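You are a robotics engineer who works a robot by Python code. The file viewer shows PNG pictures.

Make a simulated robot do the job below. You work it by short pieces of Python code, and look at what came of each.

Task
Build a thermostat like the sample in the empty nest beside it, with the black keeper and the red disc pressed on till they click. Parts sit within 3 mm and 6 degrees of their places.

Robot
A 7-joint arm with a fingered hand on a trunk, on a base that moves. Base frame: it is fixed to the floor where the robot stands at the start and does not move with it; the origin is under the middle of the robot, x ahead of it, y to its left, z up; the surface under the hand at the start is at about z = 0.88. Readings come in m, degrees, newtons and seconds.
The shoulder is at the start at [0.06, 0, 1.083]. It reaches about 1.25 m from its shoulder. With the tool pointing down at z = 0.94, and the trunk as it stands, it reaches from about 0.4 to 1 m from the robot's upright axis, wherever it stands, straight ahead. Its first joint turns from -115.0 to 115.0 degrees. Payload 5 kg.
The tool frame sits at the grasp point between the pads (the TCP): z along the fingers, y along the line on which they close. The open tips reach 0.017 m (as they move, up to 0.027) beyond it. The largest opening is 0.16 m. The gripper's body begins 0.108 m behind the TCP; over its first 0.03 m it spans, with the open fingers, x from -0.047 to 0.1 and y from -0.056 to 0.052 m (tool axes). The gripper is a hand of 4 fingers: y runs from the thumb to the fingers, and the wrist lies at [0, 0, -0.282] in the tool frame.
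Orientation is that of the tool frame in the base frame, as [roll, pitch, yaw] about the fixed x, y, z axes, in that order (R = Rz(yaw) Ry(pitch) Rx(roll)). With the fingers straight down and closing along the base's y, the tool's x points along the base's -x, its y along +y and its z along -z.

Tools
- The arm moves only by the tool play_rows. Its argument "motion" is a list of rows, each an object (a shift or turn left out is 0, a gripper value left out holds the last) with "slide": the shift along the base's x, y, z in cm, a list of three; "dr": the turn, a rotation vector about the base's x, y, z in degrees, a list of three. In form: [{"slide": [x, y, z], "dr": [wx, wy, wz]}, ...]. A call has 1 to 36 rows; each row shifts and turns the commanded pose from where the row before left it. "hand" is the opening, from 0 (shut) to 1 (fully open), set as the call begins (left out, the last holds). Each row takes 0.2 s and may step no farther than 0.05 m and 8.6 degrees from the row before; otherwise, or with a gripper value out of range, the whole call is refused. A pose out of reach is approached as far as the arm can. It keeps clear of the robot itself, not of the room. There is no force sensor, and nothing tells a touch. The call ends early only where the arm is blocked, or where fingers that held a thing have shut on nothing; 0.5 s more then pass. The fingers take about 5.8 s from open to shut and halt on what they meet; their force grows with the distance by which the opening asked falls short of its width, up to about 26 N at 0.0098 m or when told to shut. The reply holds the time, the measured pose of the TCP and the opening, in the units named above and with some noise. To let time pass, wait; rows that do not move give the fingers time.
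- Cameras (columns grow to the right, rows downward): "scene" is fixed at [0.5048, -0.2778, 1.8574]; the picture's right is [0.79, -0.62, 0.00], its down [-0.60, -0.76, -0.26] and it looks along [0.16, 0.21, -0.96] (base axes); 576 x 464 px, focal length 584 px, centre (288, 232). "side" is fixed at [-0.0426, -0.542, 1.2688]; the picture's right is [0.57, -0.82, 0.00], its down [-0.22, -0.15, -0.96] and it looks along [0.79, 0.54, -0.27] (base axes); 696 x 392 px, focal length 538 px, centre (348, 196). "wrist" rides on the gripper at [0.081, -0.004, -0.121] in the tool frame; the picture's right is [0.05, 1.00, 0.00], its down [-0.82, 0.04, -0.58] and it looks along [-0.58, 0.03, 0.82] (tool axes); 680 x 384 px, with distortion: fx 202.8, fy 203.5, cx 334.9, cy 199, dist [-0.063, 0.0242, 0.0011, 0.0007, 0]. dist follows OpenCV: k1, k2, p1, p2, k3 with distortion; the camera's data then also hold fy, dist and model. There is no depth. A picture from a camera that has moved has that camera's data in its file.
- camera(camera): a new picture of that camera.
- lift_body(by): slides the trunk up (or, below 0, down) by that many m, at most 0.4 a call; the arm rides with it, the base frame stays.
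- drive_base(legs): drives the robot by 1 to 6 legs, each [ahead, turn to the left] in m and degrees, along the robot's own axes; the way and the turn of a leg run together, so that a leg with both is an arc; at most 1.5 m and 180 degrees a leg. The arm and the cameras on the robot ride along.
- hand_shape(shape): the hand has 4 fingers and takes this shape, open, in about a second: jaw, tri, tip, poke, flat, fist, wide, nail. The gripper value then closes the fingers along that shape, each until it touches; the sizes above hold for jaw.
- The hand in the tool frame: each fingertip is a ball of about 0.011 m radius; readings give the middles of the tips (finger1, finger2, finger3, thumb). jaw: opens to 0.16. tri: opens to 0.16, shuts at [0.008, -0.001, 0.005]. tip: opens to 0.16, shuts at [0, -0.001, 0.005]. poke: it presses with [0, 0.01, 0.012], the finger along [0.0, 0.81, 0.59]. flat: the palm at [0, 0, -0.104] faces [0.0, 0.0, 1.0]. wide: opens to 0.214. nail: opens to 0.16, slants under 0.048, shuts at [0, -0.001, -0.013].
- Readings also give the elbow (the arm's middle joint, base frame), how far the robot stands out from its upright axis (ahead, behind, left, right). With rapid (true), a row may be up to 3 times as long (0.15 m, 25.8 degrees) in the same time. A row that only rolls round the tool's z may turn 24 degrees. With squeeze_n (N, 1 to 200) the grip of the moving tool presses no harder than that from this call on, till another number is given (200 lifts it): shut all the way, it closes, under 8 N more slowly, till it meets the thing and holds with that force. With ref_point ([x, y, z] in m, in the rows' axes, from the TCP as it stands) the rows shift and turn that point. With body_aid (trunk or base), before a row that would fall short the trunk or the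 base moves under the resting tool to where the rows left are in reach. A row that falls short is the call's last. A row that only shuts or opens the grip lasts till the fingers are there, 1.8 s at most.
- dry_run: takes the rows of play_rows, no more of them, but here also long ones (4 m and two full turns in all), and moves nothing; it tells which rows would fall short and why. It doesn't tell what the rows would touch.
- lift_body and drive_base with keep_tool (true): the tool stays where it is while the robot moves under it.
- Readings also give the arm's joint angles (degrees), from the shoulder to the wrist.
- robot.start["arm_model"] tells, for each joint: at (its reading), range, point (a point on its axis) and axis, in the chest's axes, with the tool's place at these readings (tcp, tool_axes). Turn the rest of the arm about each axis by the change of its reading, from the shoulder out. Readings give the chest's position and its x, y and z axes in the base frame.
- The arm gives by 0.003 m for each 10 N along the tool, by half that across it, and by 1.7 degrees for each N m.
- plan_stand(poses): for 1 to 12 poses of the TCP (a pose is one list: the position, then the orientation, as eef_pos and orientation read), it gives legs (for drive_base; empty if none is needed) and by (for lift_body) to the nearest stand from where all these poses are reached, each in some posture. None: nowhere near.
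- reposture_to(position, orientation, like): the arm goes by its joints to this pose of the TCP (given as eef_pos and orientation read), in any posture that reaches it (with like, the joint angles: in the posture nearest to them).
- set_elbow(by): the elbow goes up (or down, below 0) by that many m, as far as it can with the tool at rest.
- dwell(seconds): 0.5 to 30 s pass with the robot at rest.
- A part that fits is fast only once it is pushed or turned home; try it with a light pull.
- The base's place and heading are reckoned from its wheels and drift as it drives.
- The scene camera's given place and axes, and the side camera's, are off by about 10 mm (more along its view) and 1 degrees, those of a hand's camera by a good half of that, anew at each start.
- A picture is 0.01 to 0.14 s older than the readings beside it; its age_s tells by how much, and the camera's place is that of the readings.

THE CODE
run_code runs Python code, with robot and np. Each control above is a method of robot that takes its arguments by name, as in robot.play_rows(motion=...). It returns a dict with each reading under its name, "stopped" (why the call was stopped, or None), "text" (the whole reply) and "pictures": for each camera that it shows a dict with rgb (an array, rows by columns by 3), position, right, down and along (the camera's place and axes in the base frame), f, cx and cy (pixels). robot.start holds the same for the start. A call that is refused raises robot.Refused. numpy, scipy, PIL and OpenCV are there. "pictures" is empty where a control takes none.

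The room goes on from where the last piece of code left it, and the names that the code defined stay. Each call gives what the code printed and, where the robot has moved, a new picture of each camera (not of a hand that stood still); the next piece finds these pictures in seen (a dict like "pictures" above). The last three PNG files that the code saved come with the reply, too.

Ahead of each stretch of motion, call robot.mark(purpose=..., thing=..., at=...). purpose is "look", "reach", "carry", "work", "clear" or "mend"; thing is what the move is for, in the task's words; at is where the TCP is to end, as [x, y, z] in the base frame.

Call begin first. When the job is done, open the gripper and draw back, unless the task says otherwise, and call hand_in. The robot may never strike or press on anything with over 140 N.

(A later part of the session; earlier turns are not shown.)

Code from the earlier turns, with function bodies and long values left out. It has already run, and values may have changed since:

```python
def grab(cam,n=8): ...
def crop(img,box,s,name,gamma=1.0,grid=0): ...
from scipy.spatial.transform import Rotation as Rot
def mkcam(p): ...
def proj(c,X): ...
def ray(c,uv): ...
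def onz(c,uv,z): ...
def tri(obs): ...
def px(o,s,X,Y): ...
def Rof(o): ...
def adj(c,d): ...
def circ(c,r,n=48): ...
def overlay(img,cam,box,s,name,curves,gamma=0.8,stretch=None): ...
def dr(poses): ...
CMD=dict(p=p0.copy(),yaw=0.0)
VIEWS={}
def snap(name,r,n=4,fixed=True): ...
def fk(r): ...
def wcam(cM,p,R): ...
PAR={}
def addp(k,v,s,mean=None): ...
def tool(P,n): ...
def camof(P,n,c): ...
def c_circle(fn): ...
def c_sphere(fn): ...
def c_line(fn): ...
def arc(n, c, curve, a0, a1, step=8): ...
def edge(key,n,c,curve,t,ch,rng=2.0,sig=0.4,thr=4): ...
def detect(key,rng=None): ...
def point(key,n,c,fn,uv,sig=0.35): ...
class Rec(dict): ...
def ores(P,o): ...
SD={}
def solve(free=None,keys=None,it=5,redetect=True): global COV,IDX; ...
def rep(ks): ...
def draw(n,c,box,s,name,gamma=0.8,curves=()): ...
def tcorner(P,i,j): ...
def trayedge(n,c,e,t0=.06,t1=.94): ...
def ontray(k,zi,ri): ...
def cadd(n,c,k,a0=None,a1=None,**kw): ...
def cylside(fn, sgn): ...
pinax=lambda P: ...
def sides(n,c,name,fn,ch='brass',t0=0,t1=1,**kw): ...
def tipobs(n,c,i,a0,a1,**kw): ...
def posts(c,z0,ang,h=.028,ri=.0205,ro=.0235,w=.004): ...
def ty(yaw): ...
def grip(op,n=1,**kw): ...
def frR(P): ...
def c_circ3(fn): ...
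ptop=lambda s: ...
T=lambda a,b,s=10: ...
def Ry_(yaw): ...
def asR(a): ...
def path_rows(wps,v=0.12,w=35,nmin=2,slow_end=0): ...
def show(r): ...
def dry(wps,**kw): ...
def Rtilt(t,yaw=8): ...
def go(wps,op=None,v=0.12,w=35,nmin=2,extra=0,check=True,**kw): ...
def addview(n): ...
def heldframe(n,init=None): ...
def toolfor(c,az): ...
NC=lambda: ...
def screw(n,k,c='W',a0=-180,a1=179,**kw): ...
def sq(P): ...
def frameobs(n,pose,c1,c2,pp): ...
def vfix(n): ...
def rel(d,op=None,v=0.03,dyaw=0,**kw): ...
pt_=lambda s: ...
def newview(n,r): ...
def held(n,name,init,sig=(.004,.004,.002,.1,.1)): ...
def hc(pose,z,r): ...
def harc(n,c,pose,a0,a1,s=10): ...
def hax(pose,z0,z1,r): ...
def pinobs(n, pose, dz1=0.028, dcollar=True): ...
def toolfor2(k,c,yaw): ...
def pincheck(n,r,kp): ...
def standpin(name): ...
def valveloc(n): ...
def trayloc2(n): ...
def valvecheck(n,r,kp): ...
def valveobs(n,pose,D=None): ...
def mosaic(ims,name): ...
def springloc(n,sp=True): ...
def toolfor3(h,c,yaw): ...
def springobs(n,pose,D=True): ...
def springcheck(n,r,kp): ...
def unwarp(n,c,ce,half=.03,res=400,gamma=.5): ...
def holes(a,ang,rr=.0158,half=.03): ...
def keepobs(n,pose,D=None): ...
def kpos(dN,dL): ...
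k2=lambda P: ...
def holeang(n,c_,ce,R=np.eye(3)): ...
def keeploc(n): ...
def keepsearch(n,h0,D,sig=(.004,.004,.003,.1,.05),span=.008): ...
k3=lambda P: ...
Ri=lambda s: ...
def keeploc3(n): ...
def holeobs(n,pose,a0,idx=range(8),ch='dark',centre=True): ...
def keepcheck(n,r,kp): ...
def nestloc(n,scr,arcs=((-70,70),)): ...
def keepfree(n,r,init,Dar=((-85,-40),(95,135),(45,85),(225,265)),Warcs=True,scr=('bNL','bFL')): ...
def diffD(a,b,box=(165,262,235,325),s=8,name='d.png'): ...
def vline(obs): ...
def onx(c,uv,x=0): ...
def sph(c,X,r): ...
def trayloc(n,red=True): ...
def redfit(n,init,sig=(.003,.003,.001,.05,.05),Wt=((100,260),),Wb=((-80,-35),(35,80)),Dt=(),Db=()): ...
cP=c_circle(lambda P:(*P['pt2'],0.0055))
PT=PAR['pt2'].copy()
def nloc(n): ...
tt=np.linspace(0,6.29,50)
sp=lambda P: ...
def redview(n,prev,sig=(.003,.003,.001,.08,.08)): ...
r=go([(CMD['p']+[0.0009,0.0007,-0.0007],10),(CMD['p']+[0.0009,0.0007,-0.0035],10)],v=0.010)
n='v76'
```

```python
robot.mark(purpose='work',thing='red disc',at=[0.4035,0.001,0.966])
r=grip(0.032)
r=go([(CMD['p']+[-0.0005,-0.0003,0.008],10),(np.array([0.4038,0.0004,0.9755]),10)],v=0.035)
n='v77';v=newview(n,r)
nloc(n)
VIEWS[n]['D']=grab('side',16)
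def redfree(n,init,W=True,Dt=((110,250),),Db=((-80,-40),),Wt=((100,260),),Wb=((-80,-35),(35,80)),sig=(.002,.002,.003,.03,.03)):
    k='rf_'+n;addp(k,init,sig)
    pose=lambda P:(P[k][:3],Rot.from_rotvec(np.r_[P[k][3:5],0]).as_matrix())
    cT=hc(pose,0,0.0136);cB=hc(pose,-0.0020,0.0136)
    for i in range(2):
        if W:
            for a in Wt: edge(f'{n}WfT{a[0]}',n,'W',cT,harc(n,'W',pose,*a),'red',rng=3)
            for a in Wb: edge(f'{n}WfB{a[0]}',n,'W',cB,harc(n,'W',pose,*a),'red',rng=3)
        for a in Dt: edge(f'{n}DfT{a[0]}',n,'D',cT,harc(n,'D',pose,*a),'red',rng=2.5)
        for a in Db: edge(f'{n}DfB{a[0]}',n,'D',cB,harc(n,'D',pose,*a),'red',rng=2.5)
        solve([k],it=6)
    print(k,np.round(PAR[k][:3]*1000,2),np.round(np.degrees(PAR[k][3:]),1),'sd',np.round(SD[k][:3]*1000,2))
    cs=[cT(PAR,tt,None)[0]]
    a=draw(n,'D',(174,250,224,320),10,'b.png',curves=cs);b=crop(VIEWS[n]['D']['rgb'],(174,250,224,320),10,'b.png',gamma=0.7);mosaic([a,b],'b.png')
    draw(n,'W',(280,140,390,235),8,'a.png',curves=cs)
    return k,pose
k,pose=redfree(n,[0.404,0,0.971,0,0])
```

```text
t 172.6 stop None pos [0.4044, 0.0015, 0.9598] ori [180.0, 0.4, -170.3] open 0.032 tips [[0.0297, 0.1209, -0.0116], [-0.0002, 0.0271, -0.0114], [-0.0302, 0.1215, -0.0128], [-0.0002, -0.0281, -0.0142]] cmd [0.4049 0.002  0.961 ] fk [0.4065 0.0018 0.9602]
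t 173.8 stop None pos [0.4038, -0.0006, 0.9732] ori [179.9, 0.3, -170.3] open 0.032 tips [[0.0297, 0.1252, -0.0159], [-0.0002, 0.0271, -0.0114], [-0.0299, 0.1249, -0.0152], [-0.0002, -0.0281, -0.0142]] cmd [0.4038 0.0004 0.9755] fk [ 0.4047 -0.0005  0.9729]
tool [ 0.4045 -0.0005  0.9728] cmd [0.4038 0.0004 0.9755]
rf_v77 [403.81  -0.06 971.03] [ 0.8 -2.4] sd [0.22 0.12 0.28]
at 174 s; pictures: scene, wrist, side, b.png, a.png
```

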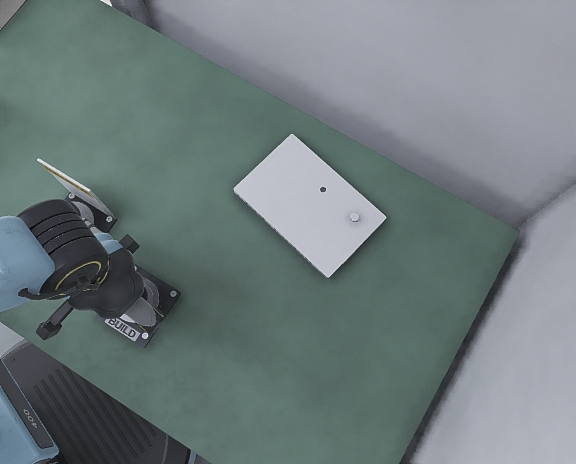

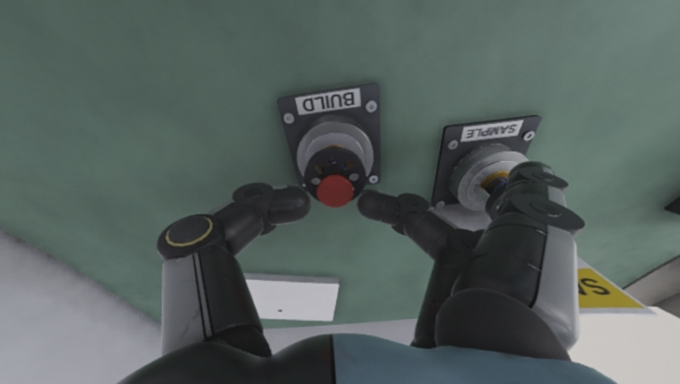

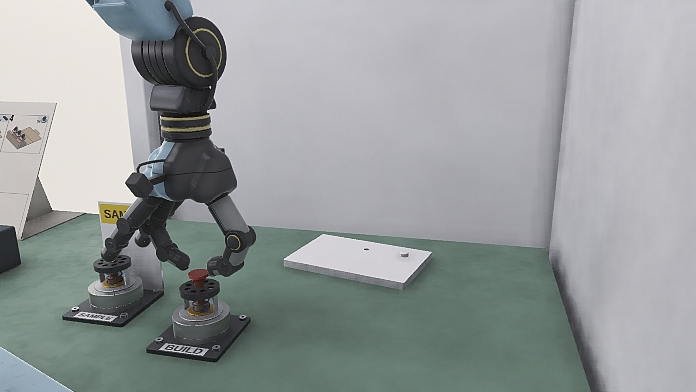

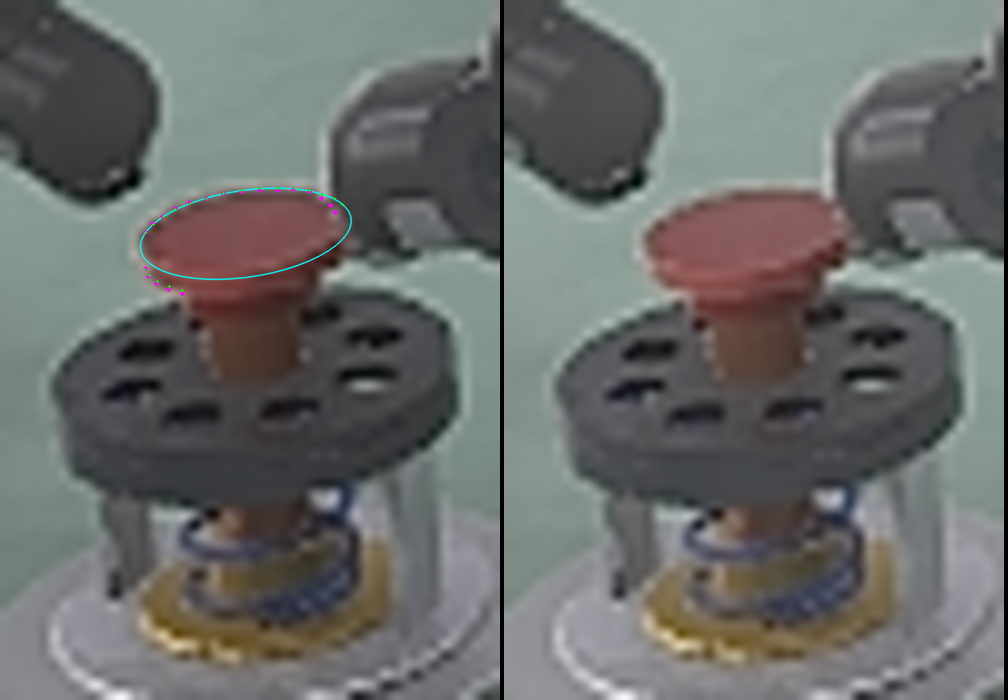

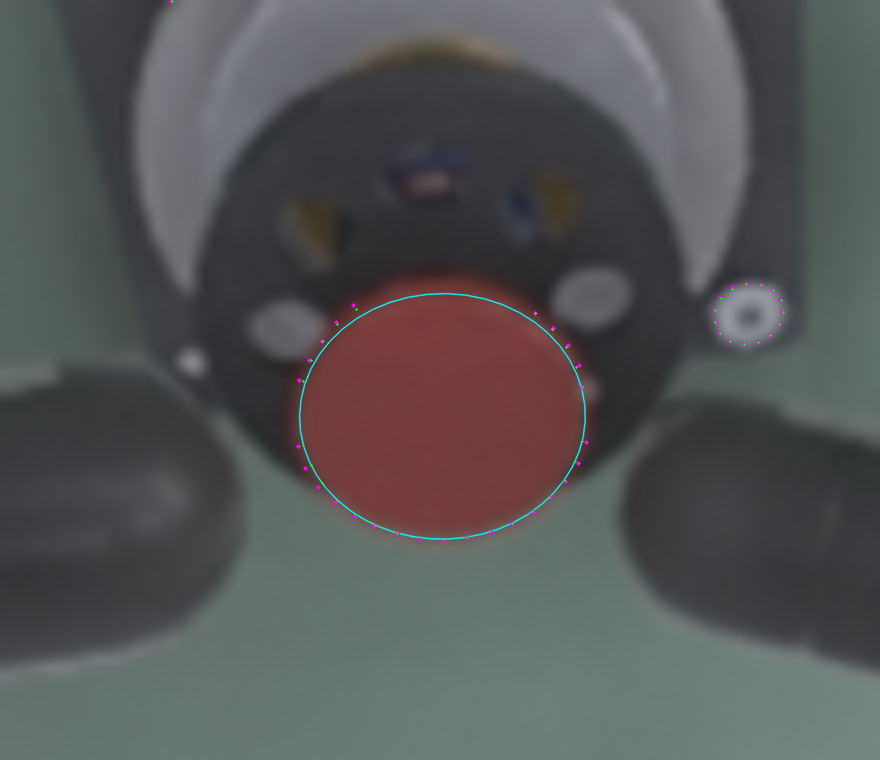

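```python
r=go([(CMD['p']+[-0.0003,0.0009,0.0],10)],op=0.002,extra=2)
print(r['opening'])
if r['opening']<0.006:
    r=go([(np.r_[CMD['p'][:2],0.9650],10)],v=0.012)
n='v78';v=newview(n,r)
nloc(n)
VIEWS[n]['D']=grab('side',16)
mosaic([crop(VIEWS[m]['D']['rgb'],(168,245,228,320),10,'b.png',gamma=0.7) for m in ['v77','v78']],'b.png')
crop(v['W']['rgb'],(260,130,410,240),7,'a.png',gamma=0.7)
```

```text
t 176.3 stop None pos [0.4032, 0.0009, 0.9728] ori [179.9, 0.2, -170.1] open 0.0 tips [[0.0309, 0.1128, -0.0054], [0.0004, 0.0072, -0.0111], [-0.0293, 0.1151, -0.006], [0.0003, -0.013, -0.0143]] cmd [0.4035 0.0013 0.9755] fk [0.405  0.0002 0.9733]
0.0
t 178.0 stop None pos [0.4029, 0.001, 0.9678] ori [179.9, 0.4, -170.3] open 0.0 tips [[0.0307, 0.1058, -0.0009], [-0.0001, 0.0069, -0.013], [-0.0302, 0.1062, -0.0017], [0.0001, -0.0124, -0.0143]] cmd [0.4035 0.0013 0.965 ] fk [0.4042 0.0012 0.9674]
tool [0.4035 0.0014 0.967 ] cmd [0.4035 0.0013 0.965 ]
at 178 s; pictures: scene, wrist, side, b.png, a.png
```

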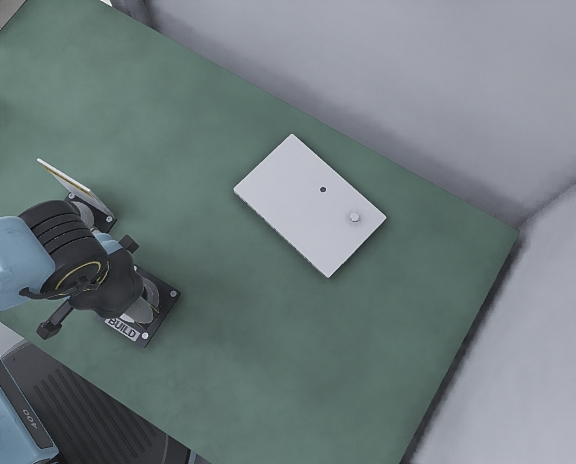

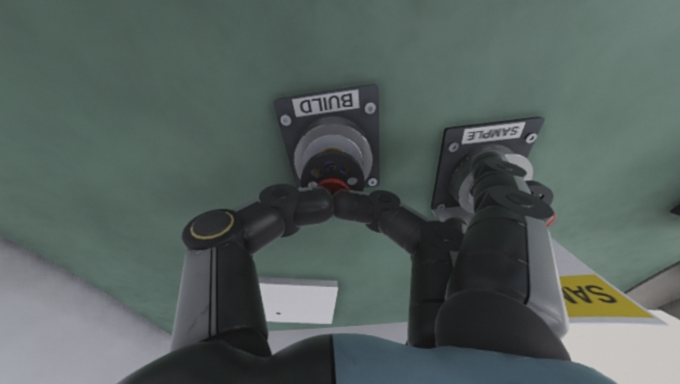

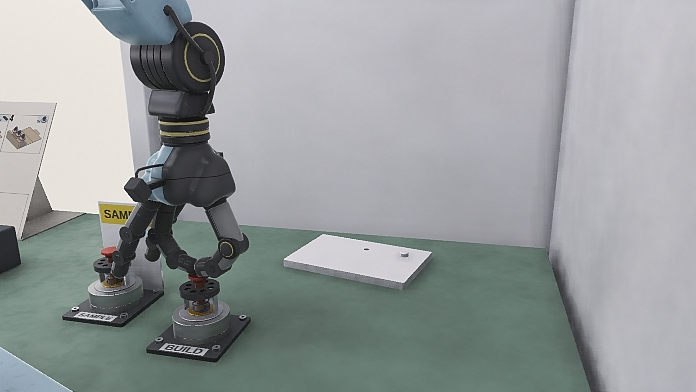

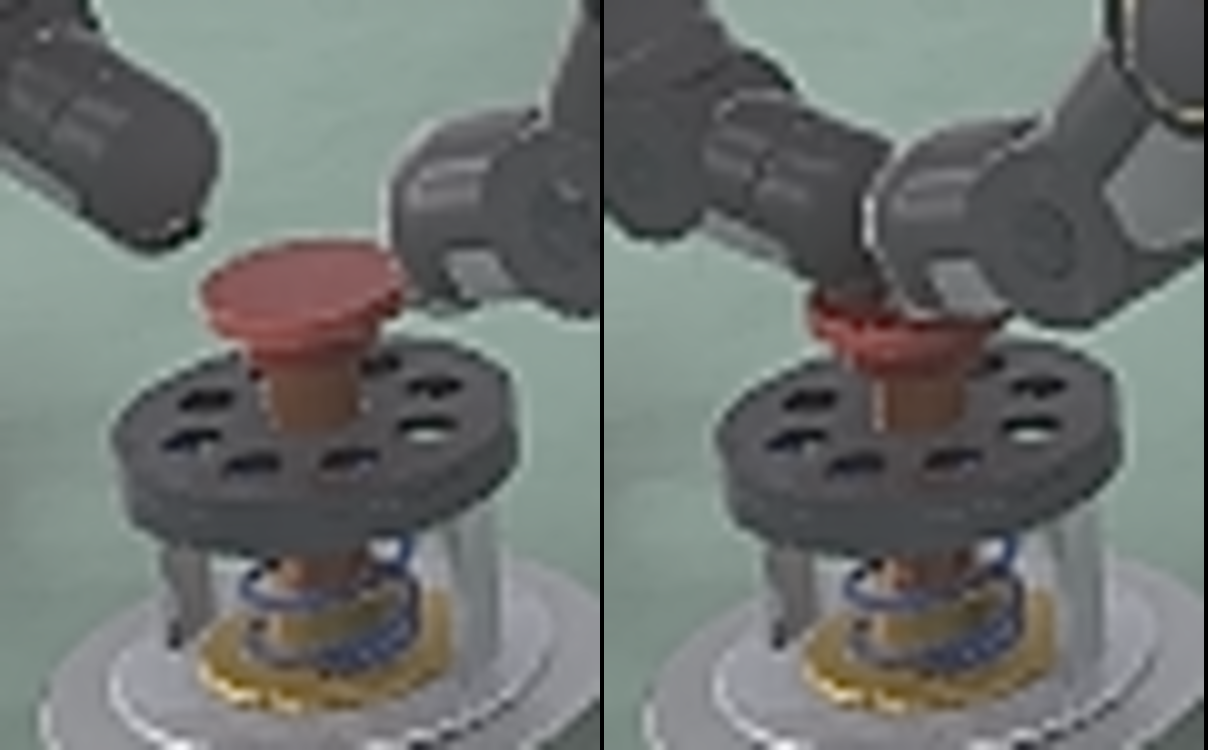

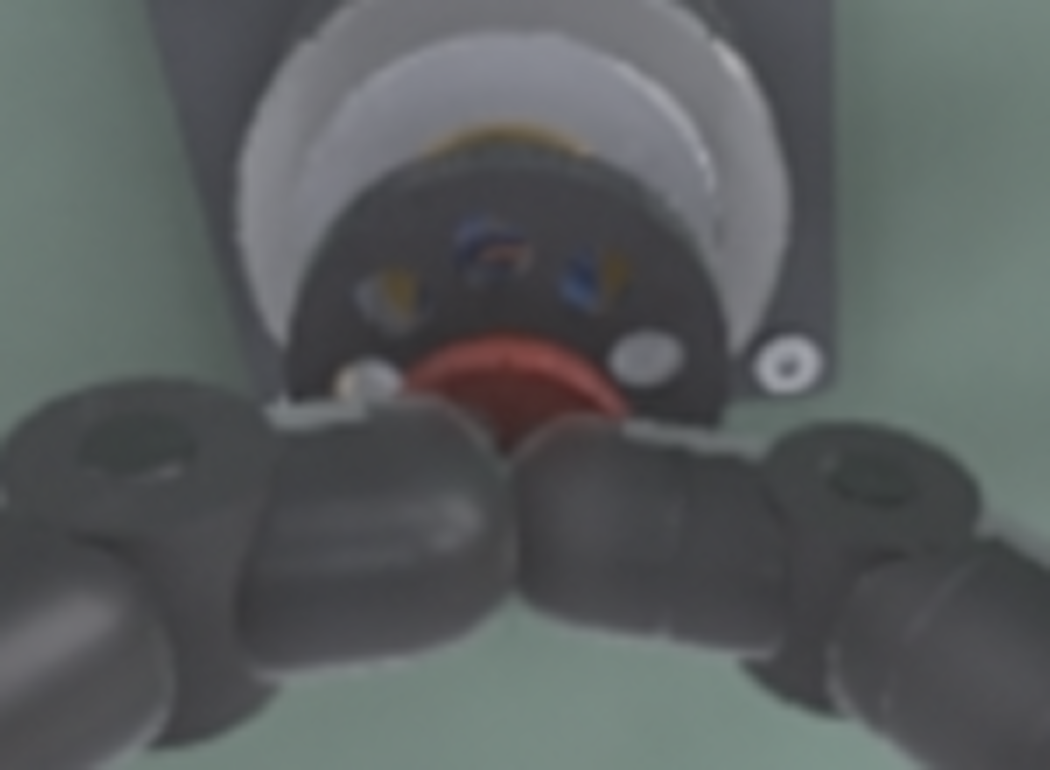

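```python
r=rel([0,0,-3.5],v=0.01,extra=1)
n='v79';v=newview(n,r)
nloc(n)
VIEWS[n]['D']=grab('side',16)
ims=[]
for m in ['v77','v78','v79']:
    pz=lambda P:(np.array([0.4038,0,0.9701]),np.eye(3))
    ims.append(overlay(VIEWS[m]['D']['rgb'],camof(PAR,m,'D'),(180,262,216,298),15,'b.png',[hc(pz,-0.0093,0.0083)(PAR,harc(m,'D',pz,-90,90),None)[0],hc(pz,0,0.0136)(PAR,harc(m,'D',pz,-90,90),None)[0]],gamma=0.7))
mosaic(ims,'b.png')
crop(v['W']['rgb'],(260,130,410,240),7,'a.png',gamma=0.7)
for m in ['v77','v78','v79']:
    im=VIEWS[m]['D']['rgb'];print(m,np.round((im[272:288,193:197,0]-im[272:288,193:197,1]).mean(1)))
```

```text
t 178.9 stop None pos [0.4032, 0.001, 0.9676] ori [-180.0, 0.4, -170.3] open 0.0 tips [[0.0307, 0.1058, -0.0009], [-0.0001, 0.0069, -0.013], [-0.0298, 0.1049, -0.0006], [0.0001, -0.0124, -0.0143]] cmd [0.4035 0.0013 0.9615] fk [0.4042 0.0006 0.9676]
tool [0.4037 0.0013 0.9669] cmd [0.4035 0.0013 0.9615]
v77 [45. 45. 46. 48. 53. 58. 57. 49. 41. 33. 24. 17. 15. 13. 12.  9.]
v78 [ 2.  3.  8. 16. 25. 37. 50. 52. 43. 31. 21. 14. 11. 11. 10.  8.]
v79 [ 1.  3.  7. 14. 24. 39. 52. 53. 42. 30. 21. 14. 11. 10. 10.  7.]
at 179 s; pictures: scene, wrist, side, b.png, a.png
```

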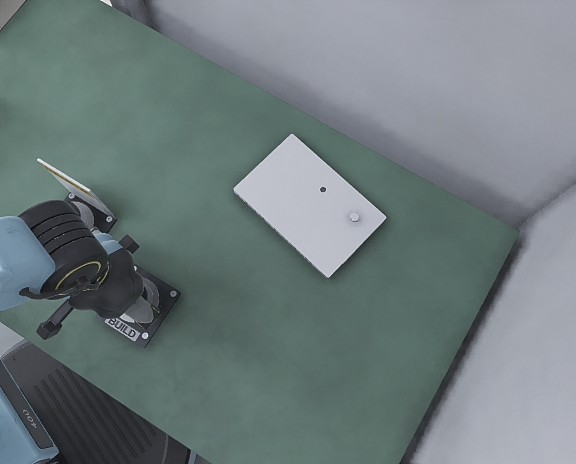

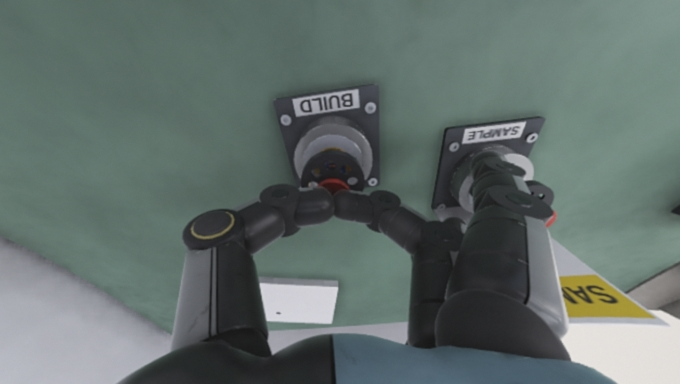

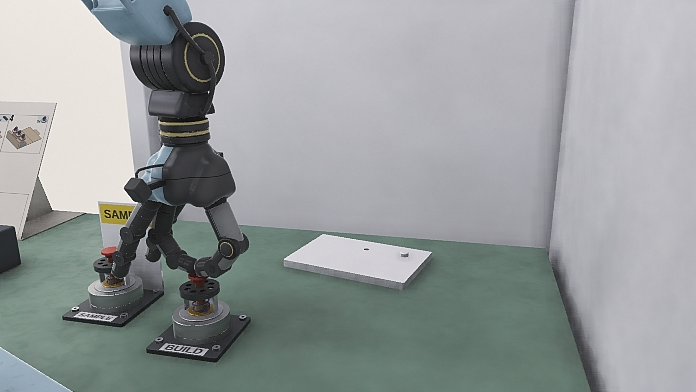

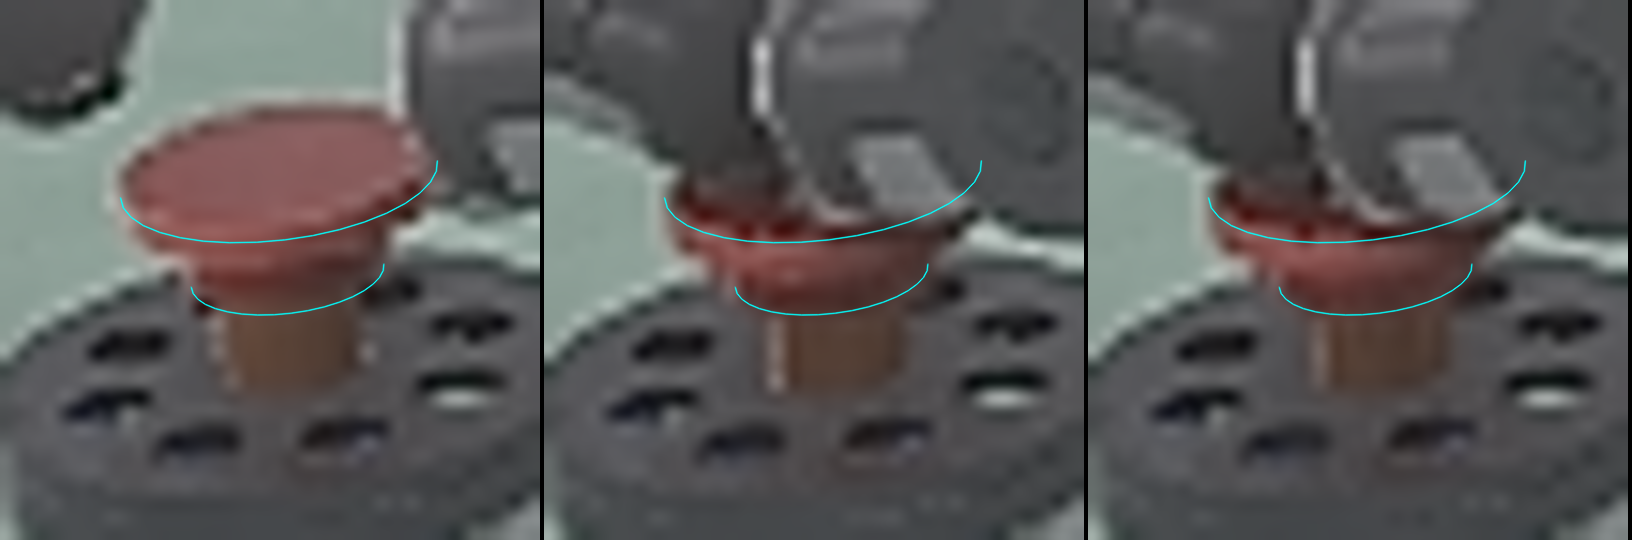

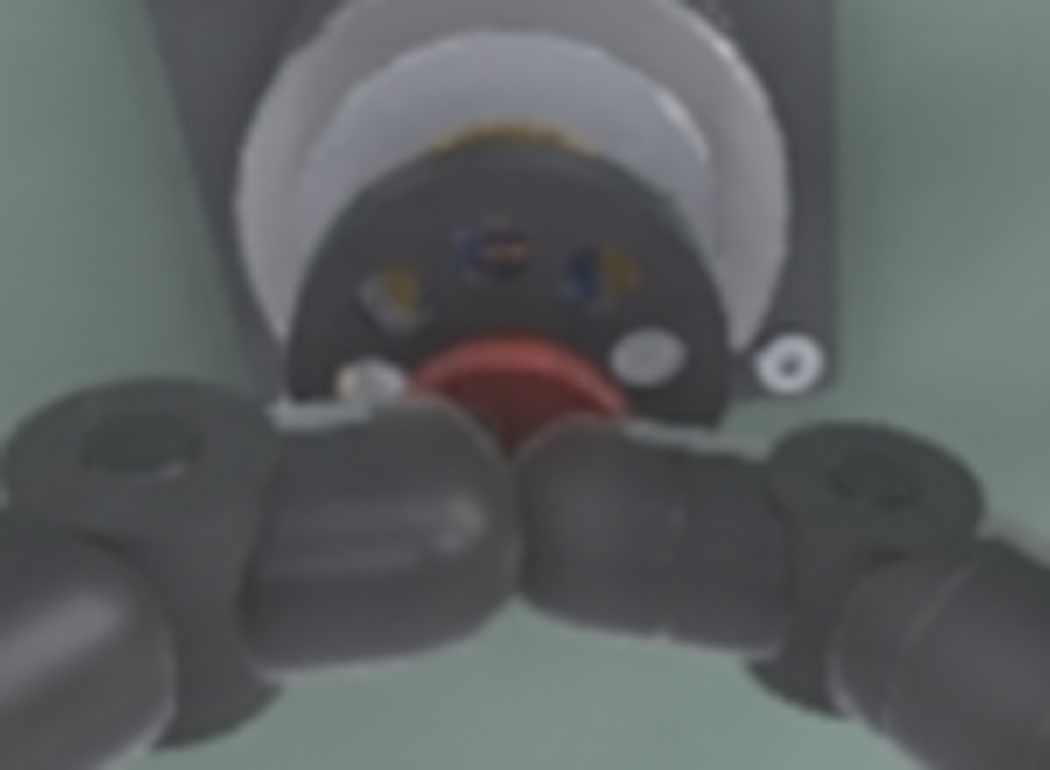

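```python
r=go([(np.r_[CMD['p'][:2],0.9740],10)],v=0.03)
r=grip(0.034)
n='v80';v=newview(n,r)
nloc(n)
VIEWS[n]['D']=grab('side',16)
k,pose=redfree(n,[0.4038,0,0.9705,0,0],Dt=((130,250),))
mosaic([crop(VIEWS[m]['D']['rgb'],(180,262,216,298),15,'c.png',gamma=0.7) for m in ['v77','v80']],'c.png')
for m in ['v77','v80']:
    im=VIEWS[m]['D']['rgb'];print(m,np.round((im[265:274,195:201,1]).mean(1)))
```

```text
t 180.0 stop None pos [0.4031, 0.0014, 0.9735] ori [180.0, 0.3, -170.2] open 0.0 tips [[0.0298, 0.1047, -0.0014], [0.0002, 0.0071, -0.0126], [-0.0298, 0.1049, -0.0006], [-0.0001, -0.0126, -0.0136]] cmd [0.4035 0.0013 0.974 ] fk [0.4026 0.0018 0.973 ]
t 181.5 stop None pos [0.4027, 0.0014, 0.9734] ori [180.0, 0.3, -170.2] open 0.0338 tips [[0.0304, 0.1247, -0.015], [0.0004, 0.0269, -0.0119], [-0.0302, 0.1187, -0.0085], [-0.0001, -0.0299, -0.014]] cmd [0.4035 0.0013 0.974 ] fk [0.4027 0.0017 0.9726]
tool [0.4036 0.0023 0.9725] cmd [0.4035 0.0013 0.974 ]
rf_v80 [403.38   0.19 969.97] [ 0.2 -2.7] sd [0.22 0.12 0.28]
v77 [132. 132. 131. 140.  66.  60.  62.  61.  60.]
v80 [132. 132. 131. 134. 133.  61.  63.  63.  63.]
at 182 s; pictures: scene, wrist, side, b.png, a.png, c.png
```

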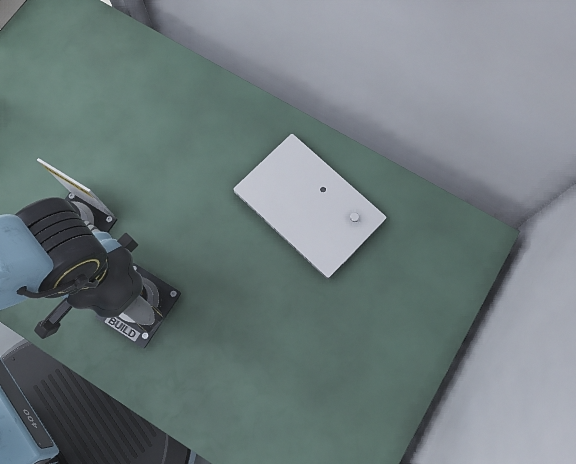

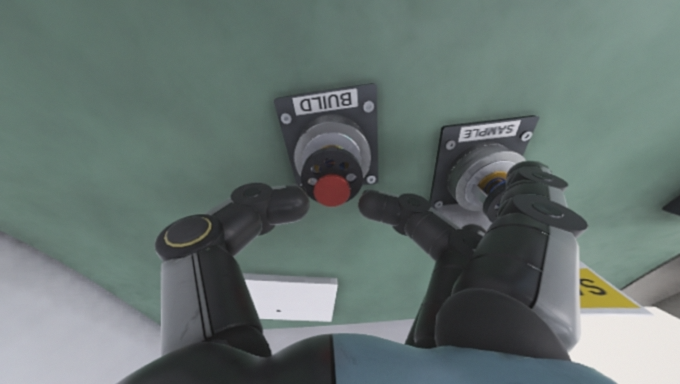

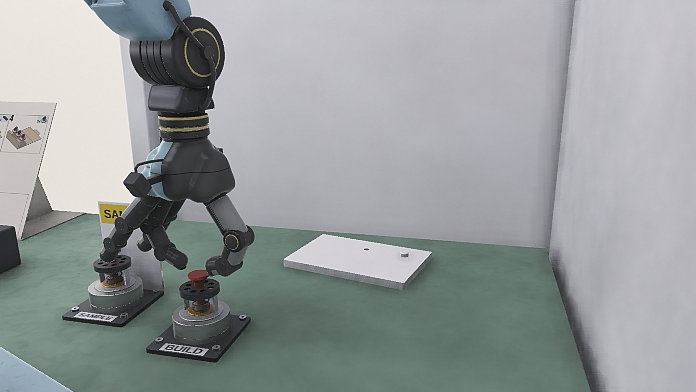

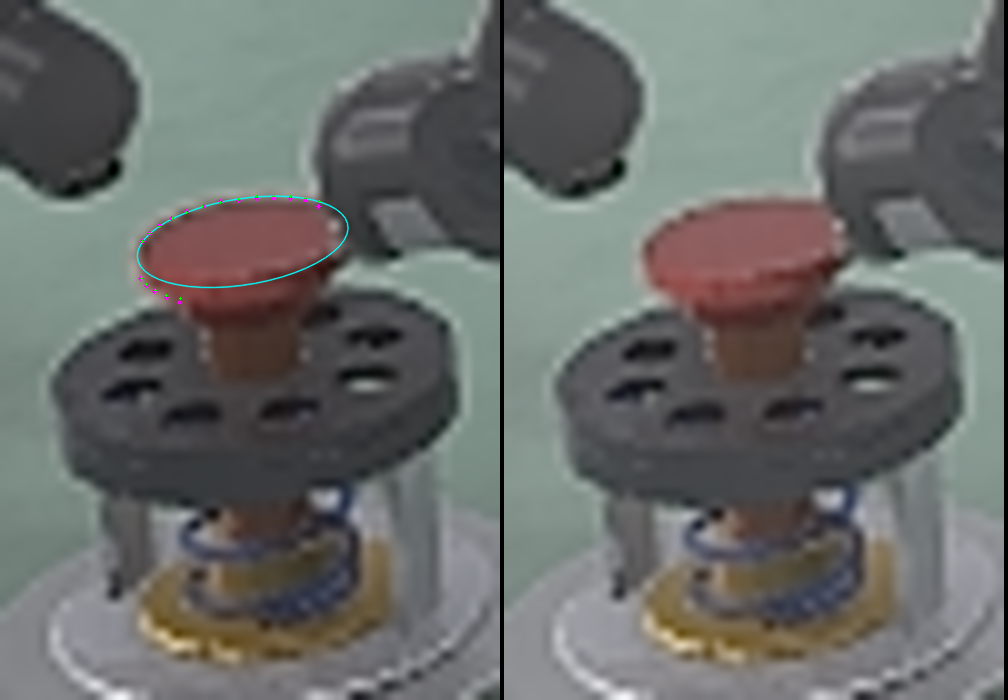

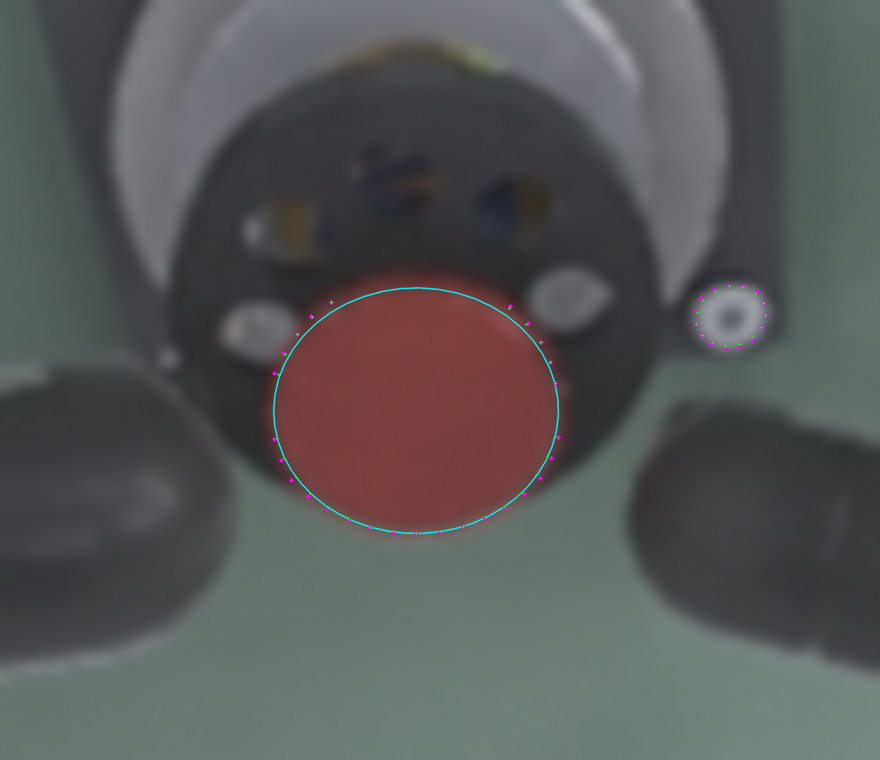

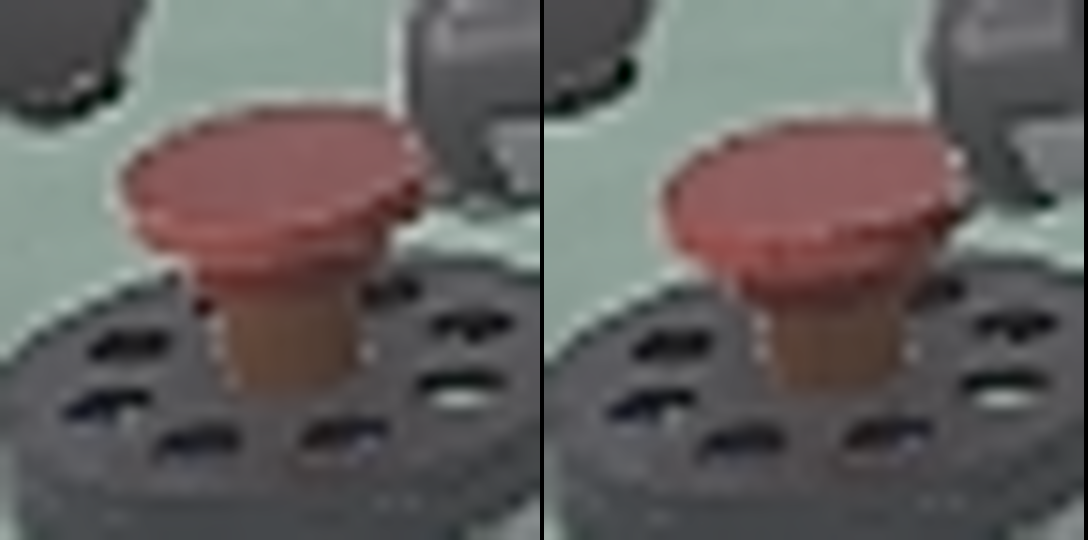

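```python
robot.mark(purpose='work',thing='red disc',at=[0.4035,0.001,0.958])
r=go([(np.array([0.4035,0.0009,0.9588]),10)],v=0.035)
n='v81';v=newview(n,r)
nloc(n)
p,R=tool(PAR,n);print('disc in tool',1000*R.T@(PAR['rf_v80'][:3]-p))
crop(v['W']['rgb'],(270,140,400,235),8,'a.png',gamma=0.7)
crop(v['D']['rgb'],(168,250,232,325),10,'b.png',gamma=0.7)
```

```text
t 182.7 stop None pos [0.4027, 0.0009, 0.9569] ori [180.0, 0.3, -170.2] open 0.0338 tips [[0.0304, 0.1247, -0.015], [0.0004, 0.0269, -0.0119], [-0.0299, 0.1247, -0.0147], [-0.0001, -0.0299, -0.014]] cmd [0.4035 0.0009 0.9588] fk [0.4017 0.0012 0.9566]
tool [0.4034 0.0015 0.957 ] cmd [0.4035 0.0009 0.9588]
disc in tool [  0.1685  -1.2618 -12.9259]
at 183 s; pictures: scene, wrist, side, a.png, b.png
```

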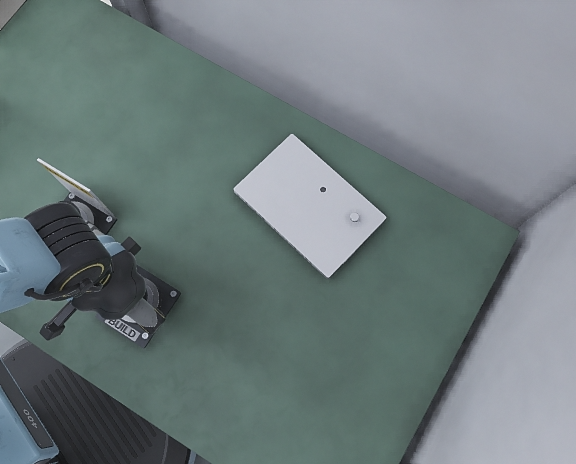

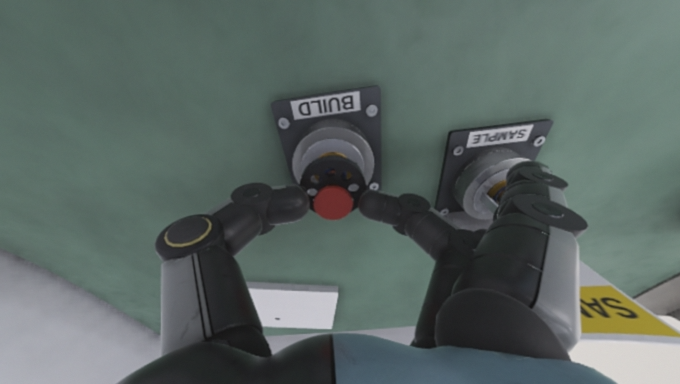

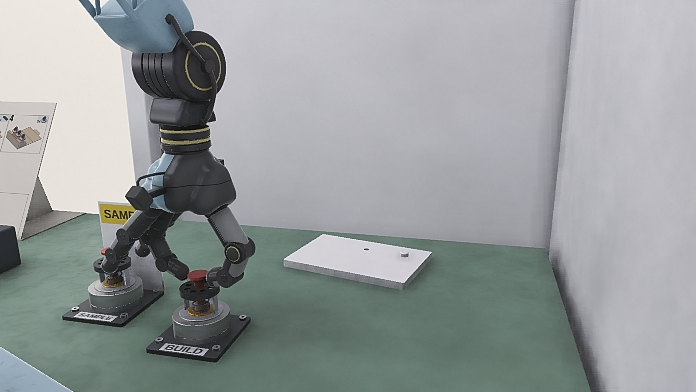

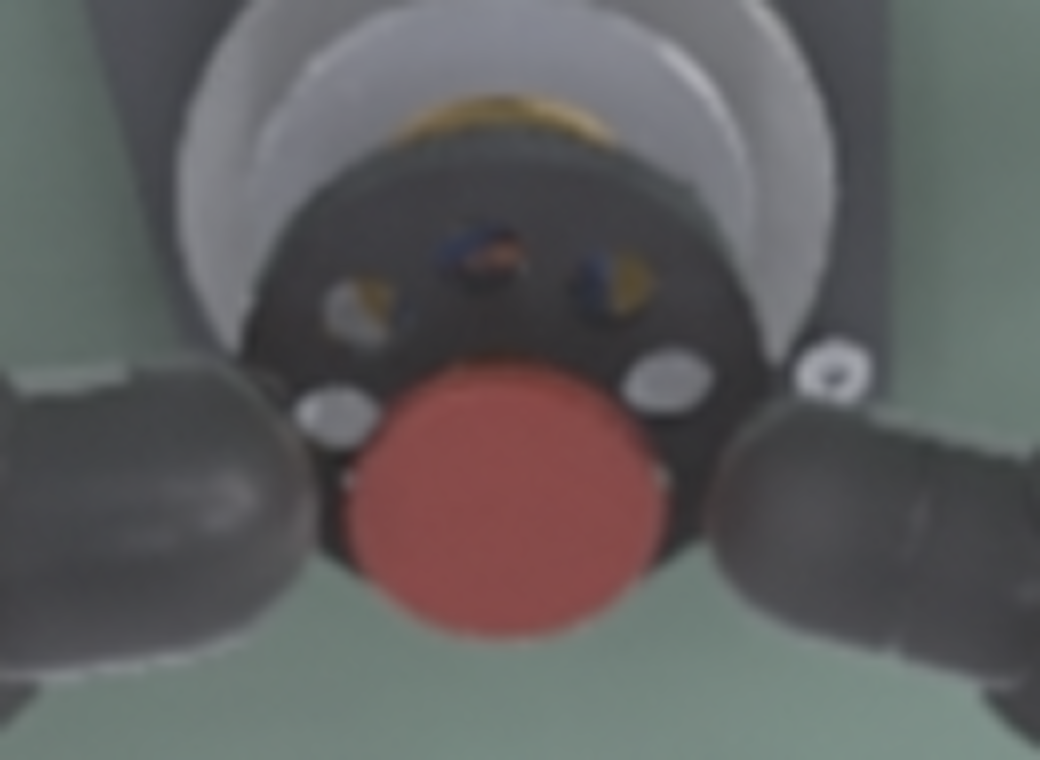

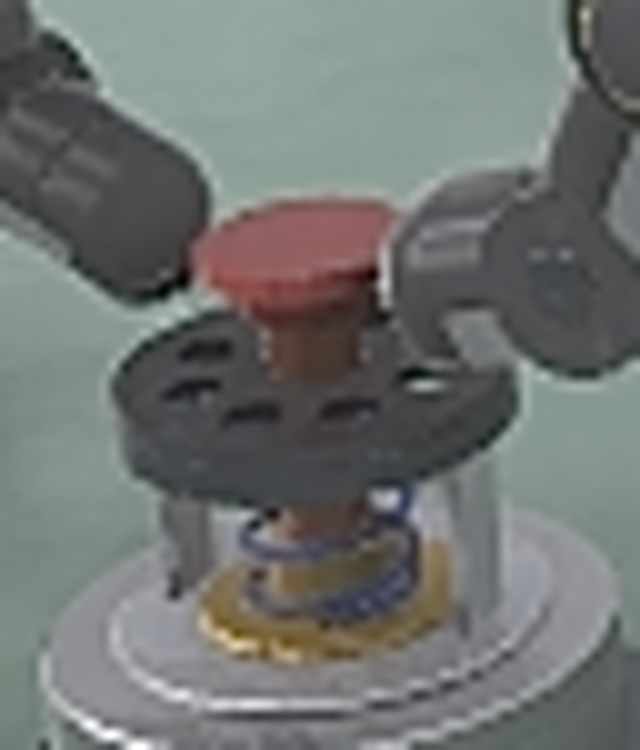

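```python
r=grip(0,n=2,squeeze_n=4)
r=rel([0,0,3.0],v=0.012)
n='v82';v=newview(n,r)
nloc(n)
VIEWS[n]['D']=grab('side',16)
k,pose=redfree(n,[0.4034,0,0.972,0,0],Dt=((150,210),),Db=((-75,-45),),Wt=((115,245),),Wb=((-70,-35),(35,70)))
ims=[crop(VIEWS[m]['D']['rgb'],(168,258,236,335),10,'c.png',gamma=0.7) for m in ['v81','v82']]
for a in ims:
    for y in range(20,770,100): a[y,::6]=(255,255,0)
mosaic(ims,'c.png')
```

```text
t 184.2 stop None pos [0.4026, 0.0008, 0.957] ori [180.0, 0.3, -170.2] open 0.0236 tips [[0.0307, 0.1088, -0.0037], [-0.0006, 0.0211, -0.0127], [-0.0299, 0.1088, -0.0033], [0.0002, -0.0259, -0.0136]] cmd [0.4035 0.0009 0.9588] fk [0.4018 0.0009 0.9572]
t 185.0 stop None pos [0.4038, 0.0004, 0.9581] ori [180.0, 0.3, -170.2] open 0.0229 tips [[0.0301, 0.1058, -0.0013], [-0.0006, 0.022, -0.011], [-0.0296, 0.1062, -0.0012], [0.0002, -0.0259, -0.0136]] cmd [0.4035 0.0009 0.9618] fk [0.4027 0.0004 0.9589]
tool [0.4034 0.0013 0.958 ] cmd [0.4035 0.0009 0.9618]
rf_v82 [404.03   0.19 970.55] [-0.  -1.4] sd [0.32 0.13 0.38]
at 185 s; pictures: scene, wrist, side, b.png, a.png, c.png
```

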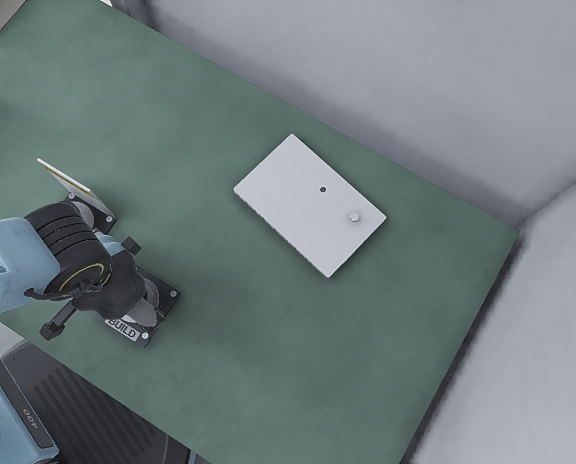

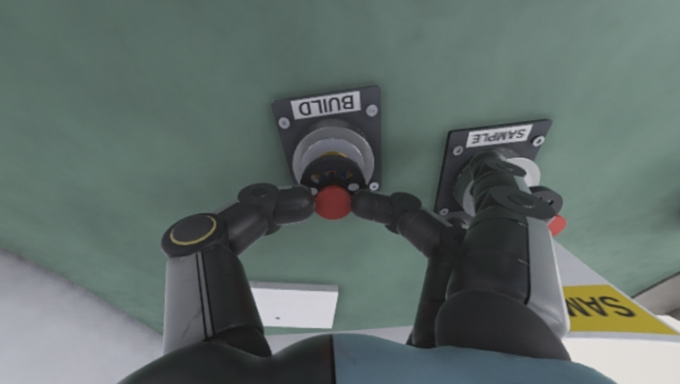

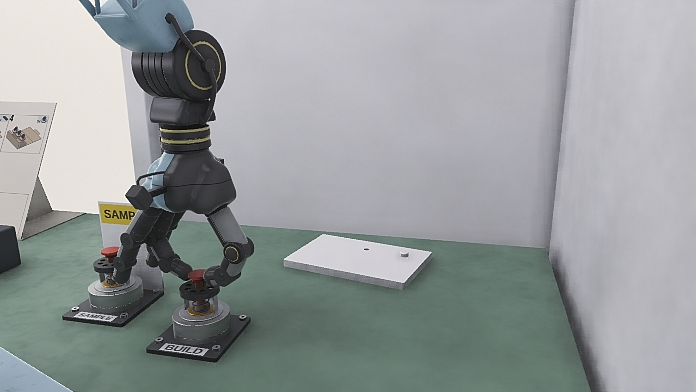

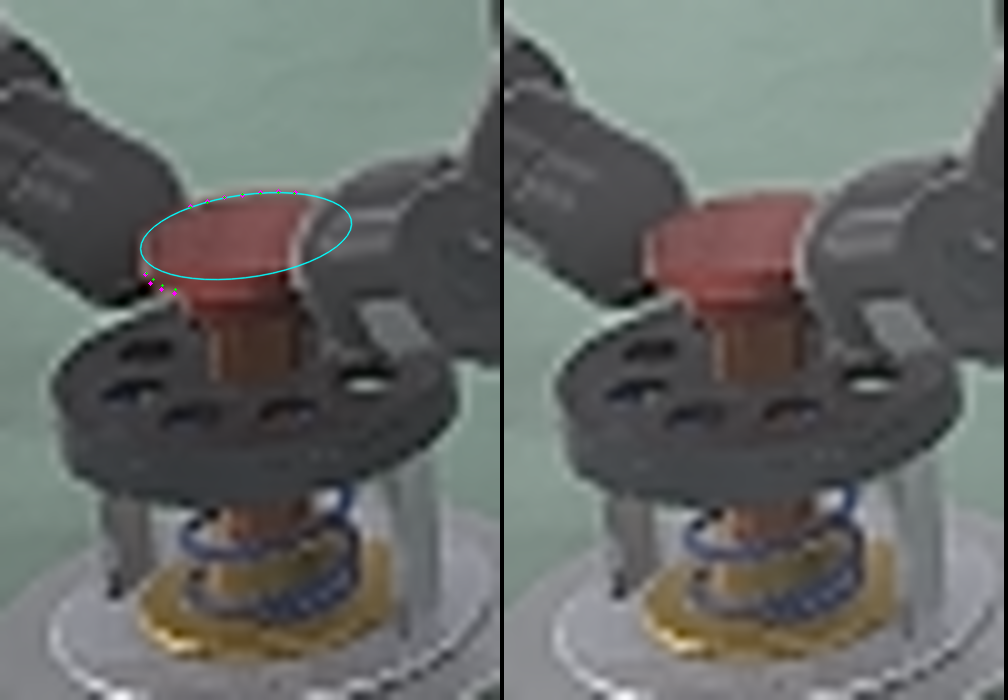

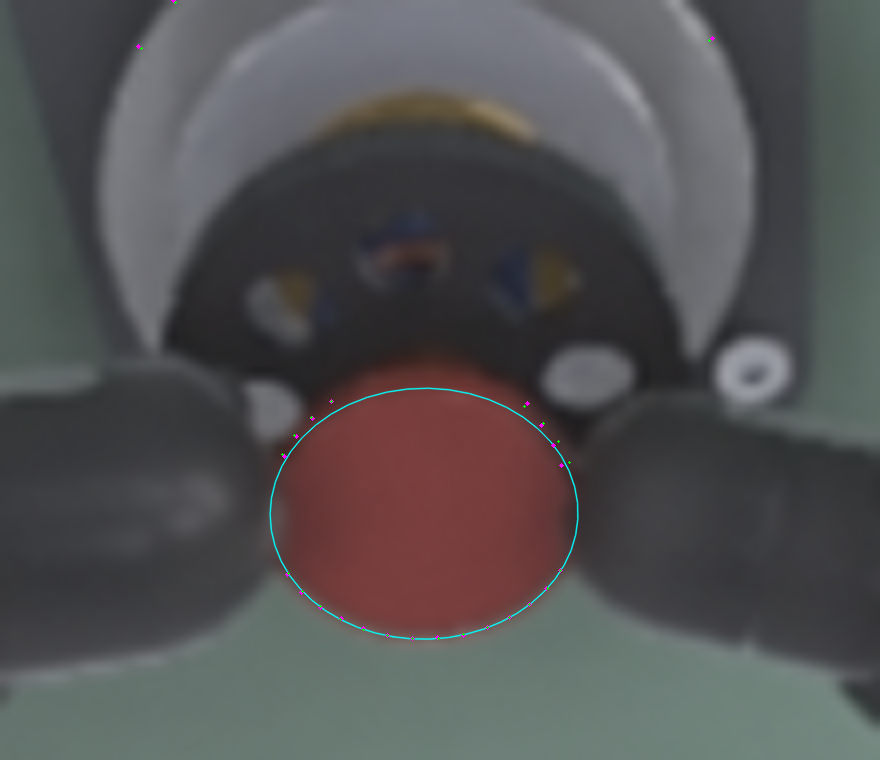

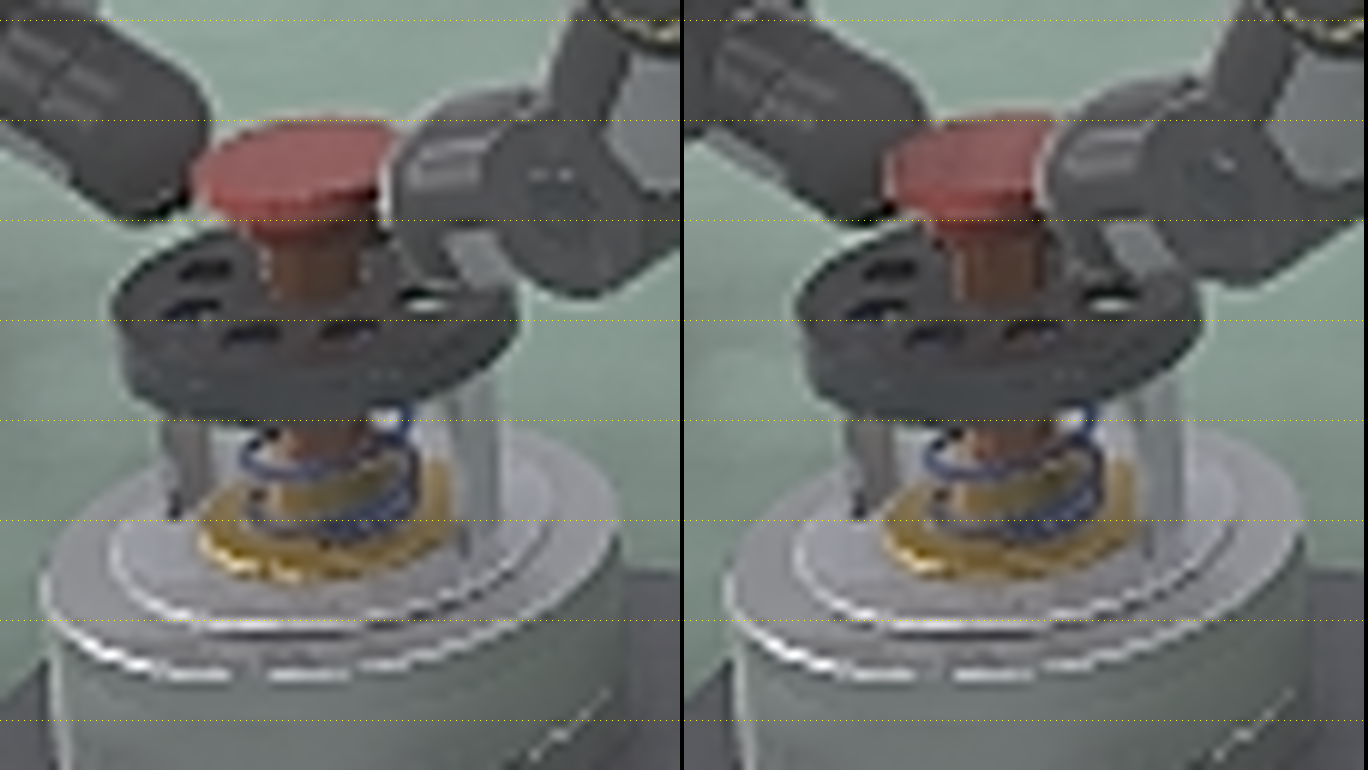

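```python
r=rel([0,0,2.0],v=0.012)
n='v83';v=newview(n,r)
nloc(n)
VIEWS[n]['D']=grab('side',16)
k,pose=redfree(n,[0.4034,0,0.972,0,0],Dt=((150,210),),Db=((-75,-45),),Wt=((115,245),),Wb=((-70,-35),(35,70)))
ims=[crop(VIEWS[m]['D']['rgb'],(168,258,236,335),10,'c.png',gamma=0.7) for m in ['v81','v83']]
for a in ims:
    for y in range(20,770,100): a[y,::6]=(255,255,0)
mosaic(ims,'c.png')
```

```text
t 185.8 stop None pos [0.4029, 0.0005, 0.9609] ori [180.0, 0.3, -170.2] open 0.0228 tips [[0.0301, 0.1058, -0.0013], [-0.0006, 0.022, -0.011], [-0.0296, 0.1062, -0.0012], [0.0002, -0.0259, -0.0136]] cmd [0.4035 0.0009 0.9638] fk [0.4026 0.0006 0.9606]
tool [0.4036 0.001  0.9604] cmd [0.4035 0.0009 0.9638]
rf_v83 [404.21  -0.06 971.13] [ 0.1 -2.8] sd [0.27 0.13 0.34]
at 186 s; pictures: scene, wrist, side, b.png, a.png, c.png
```

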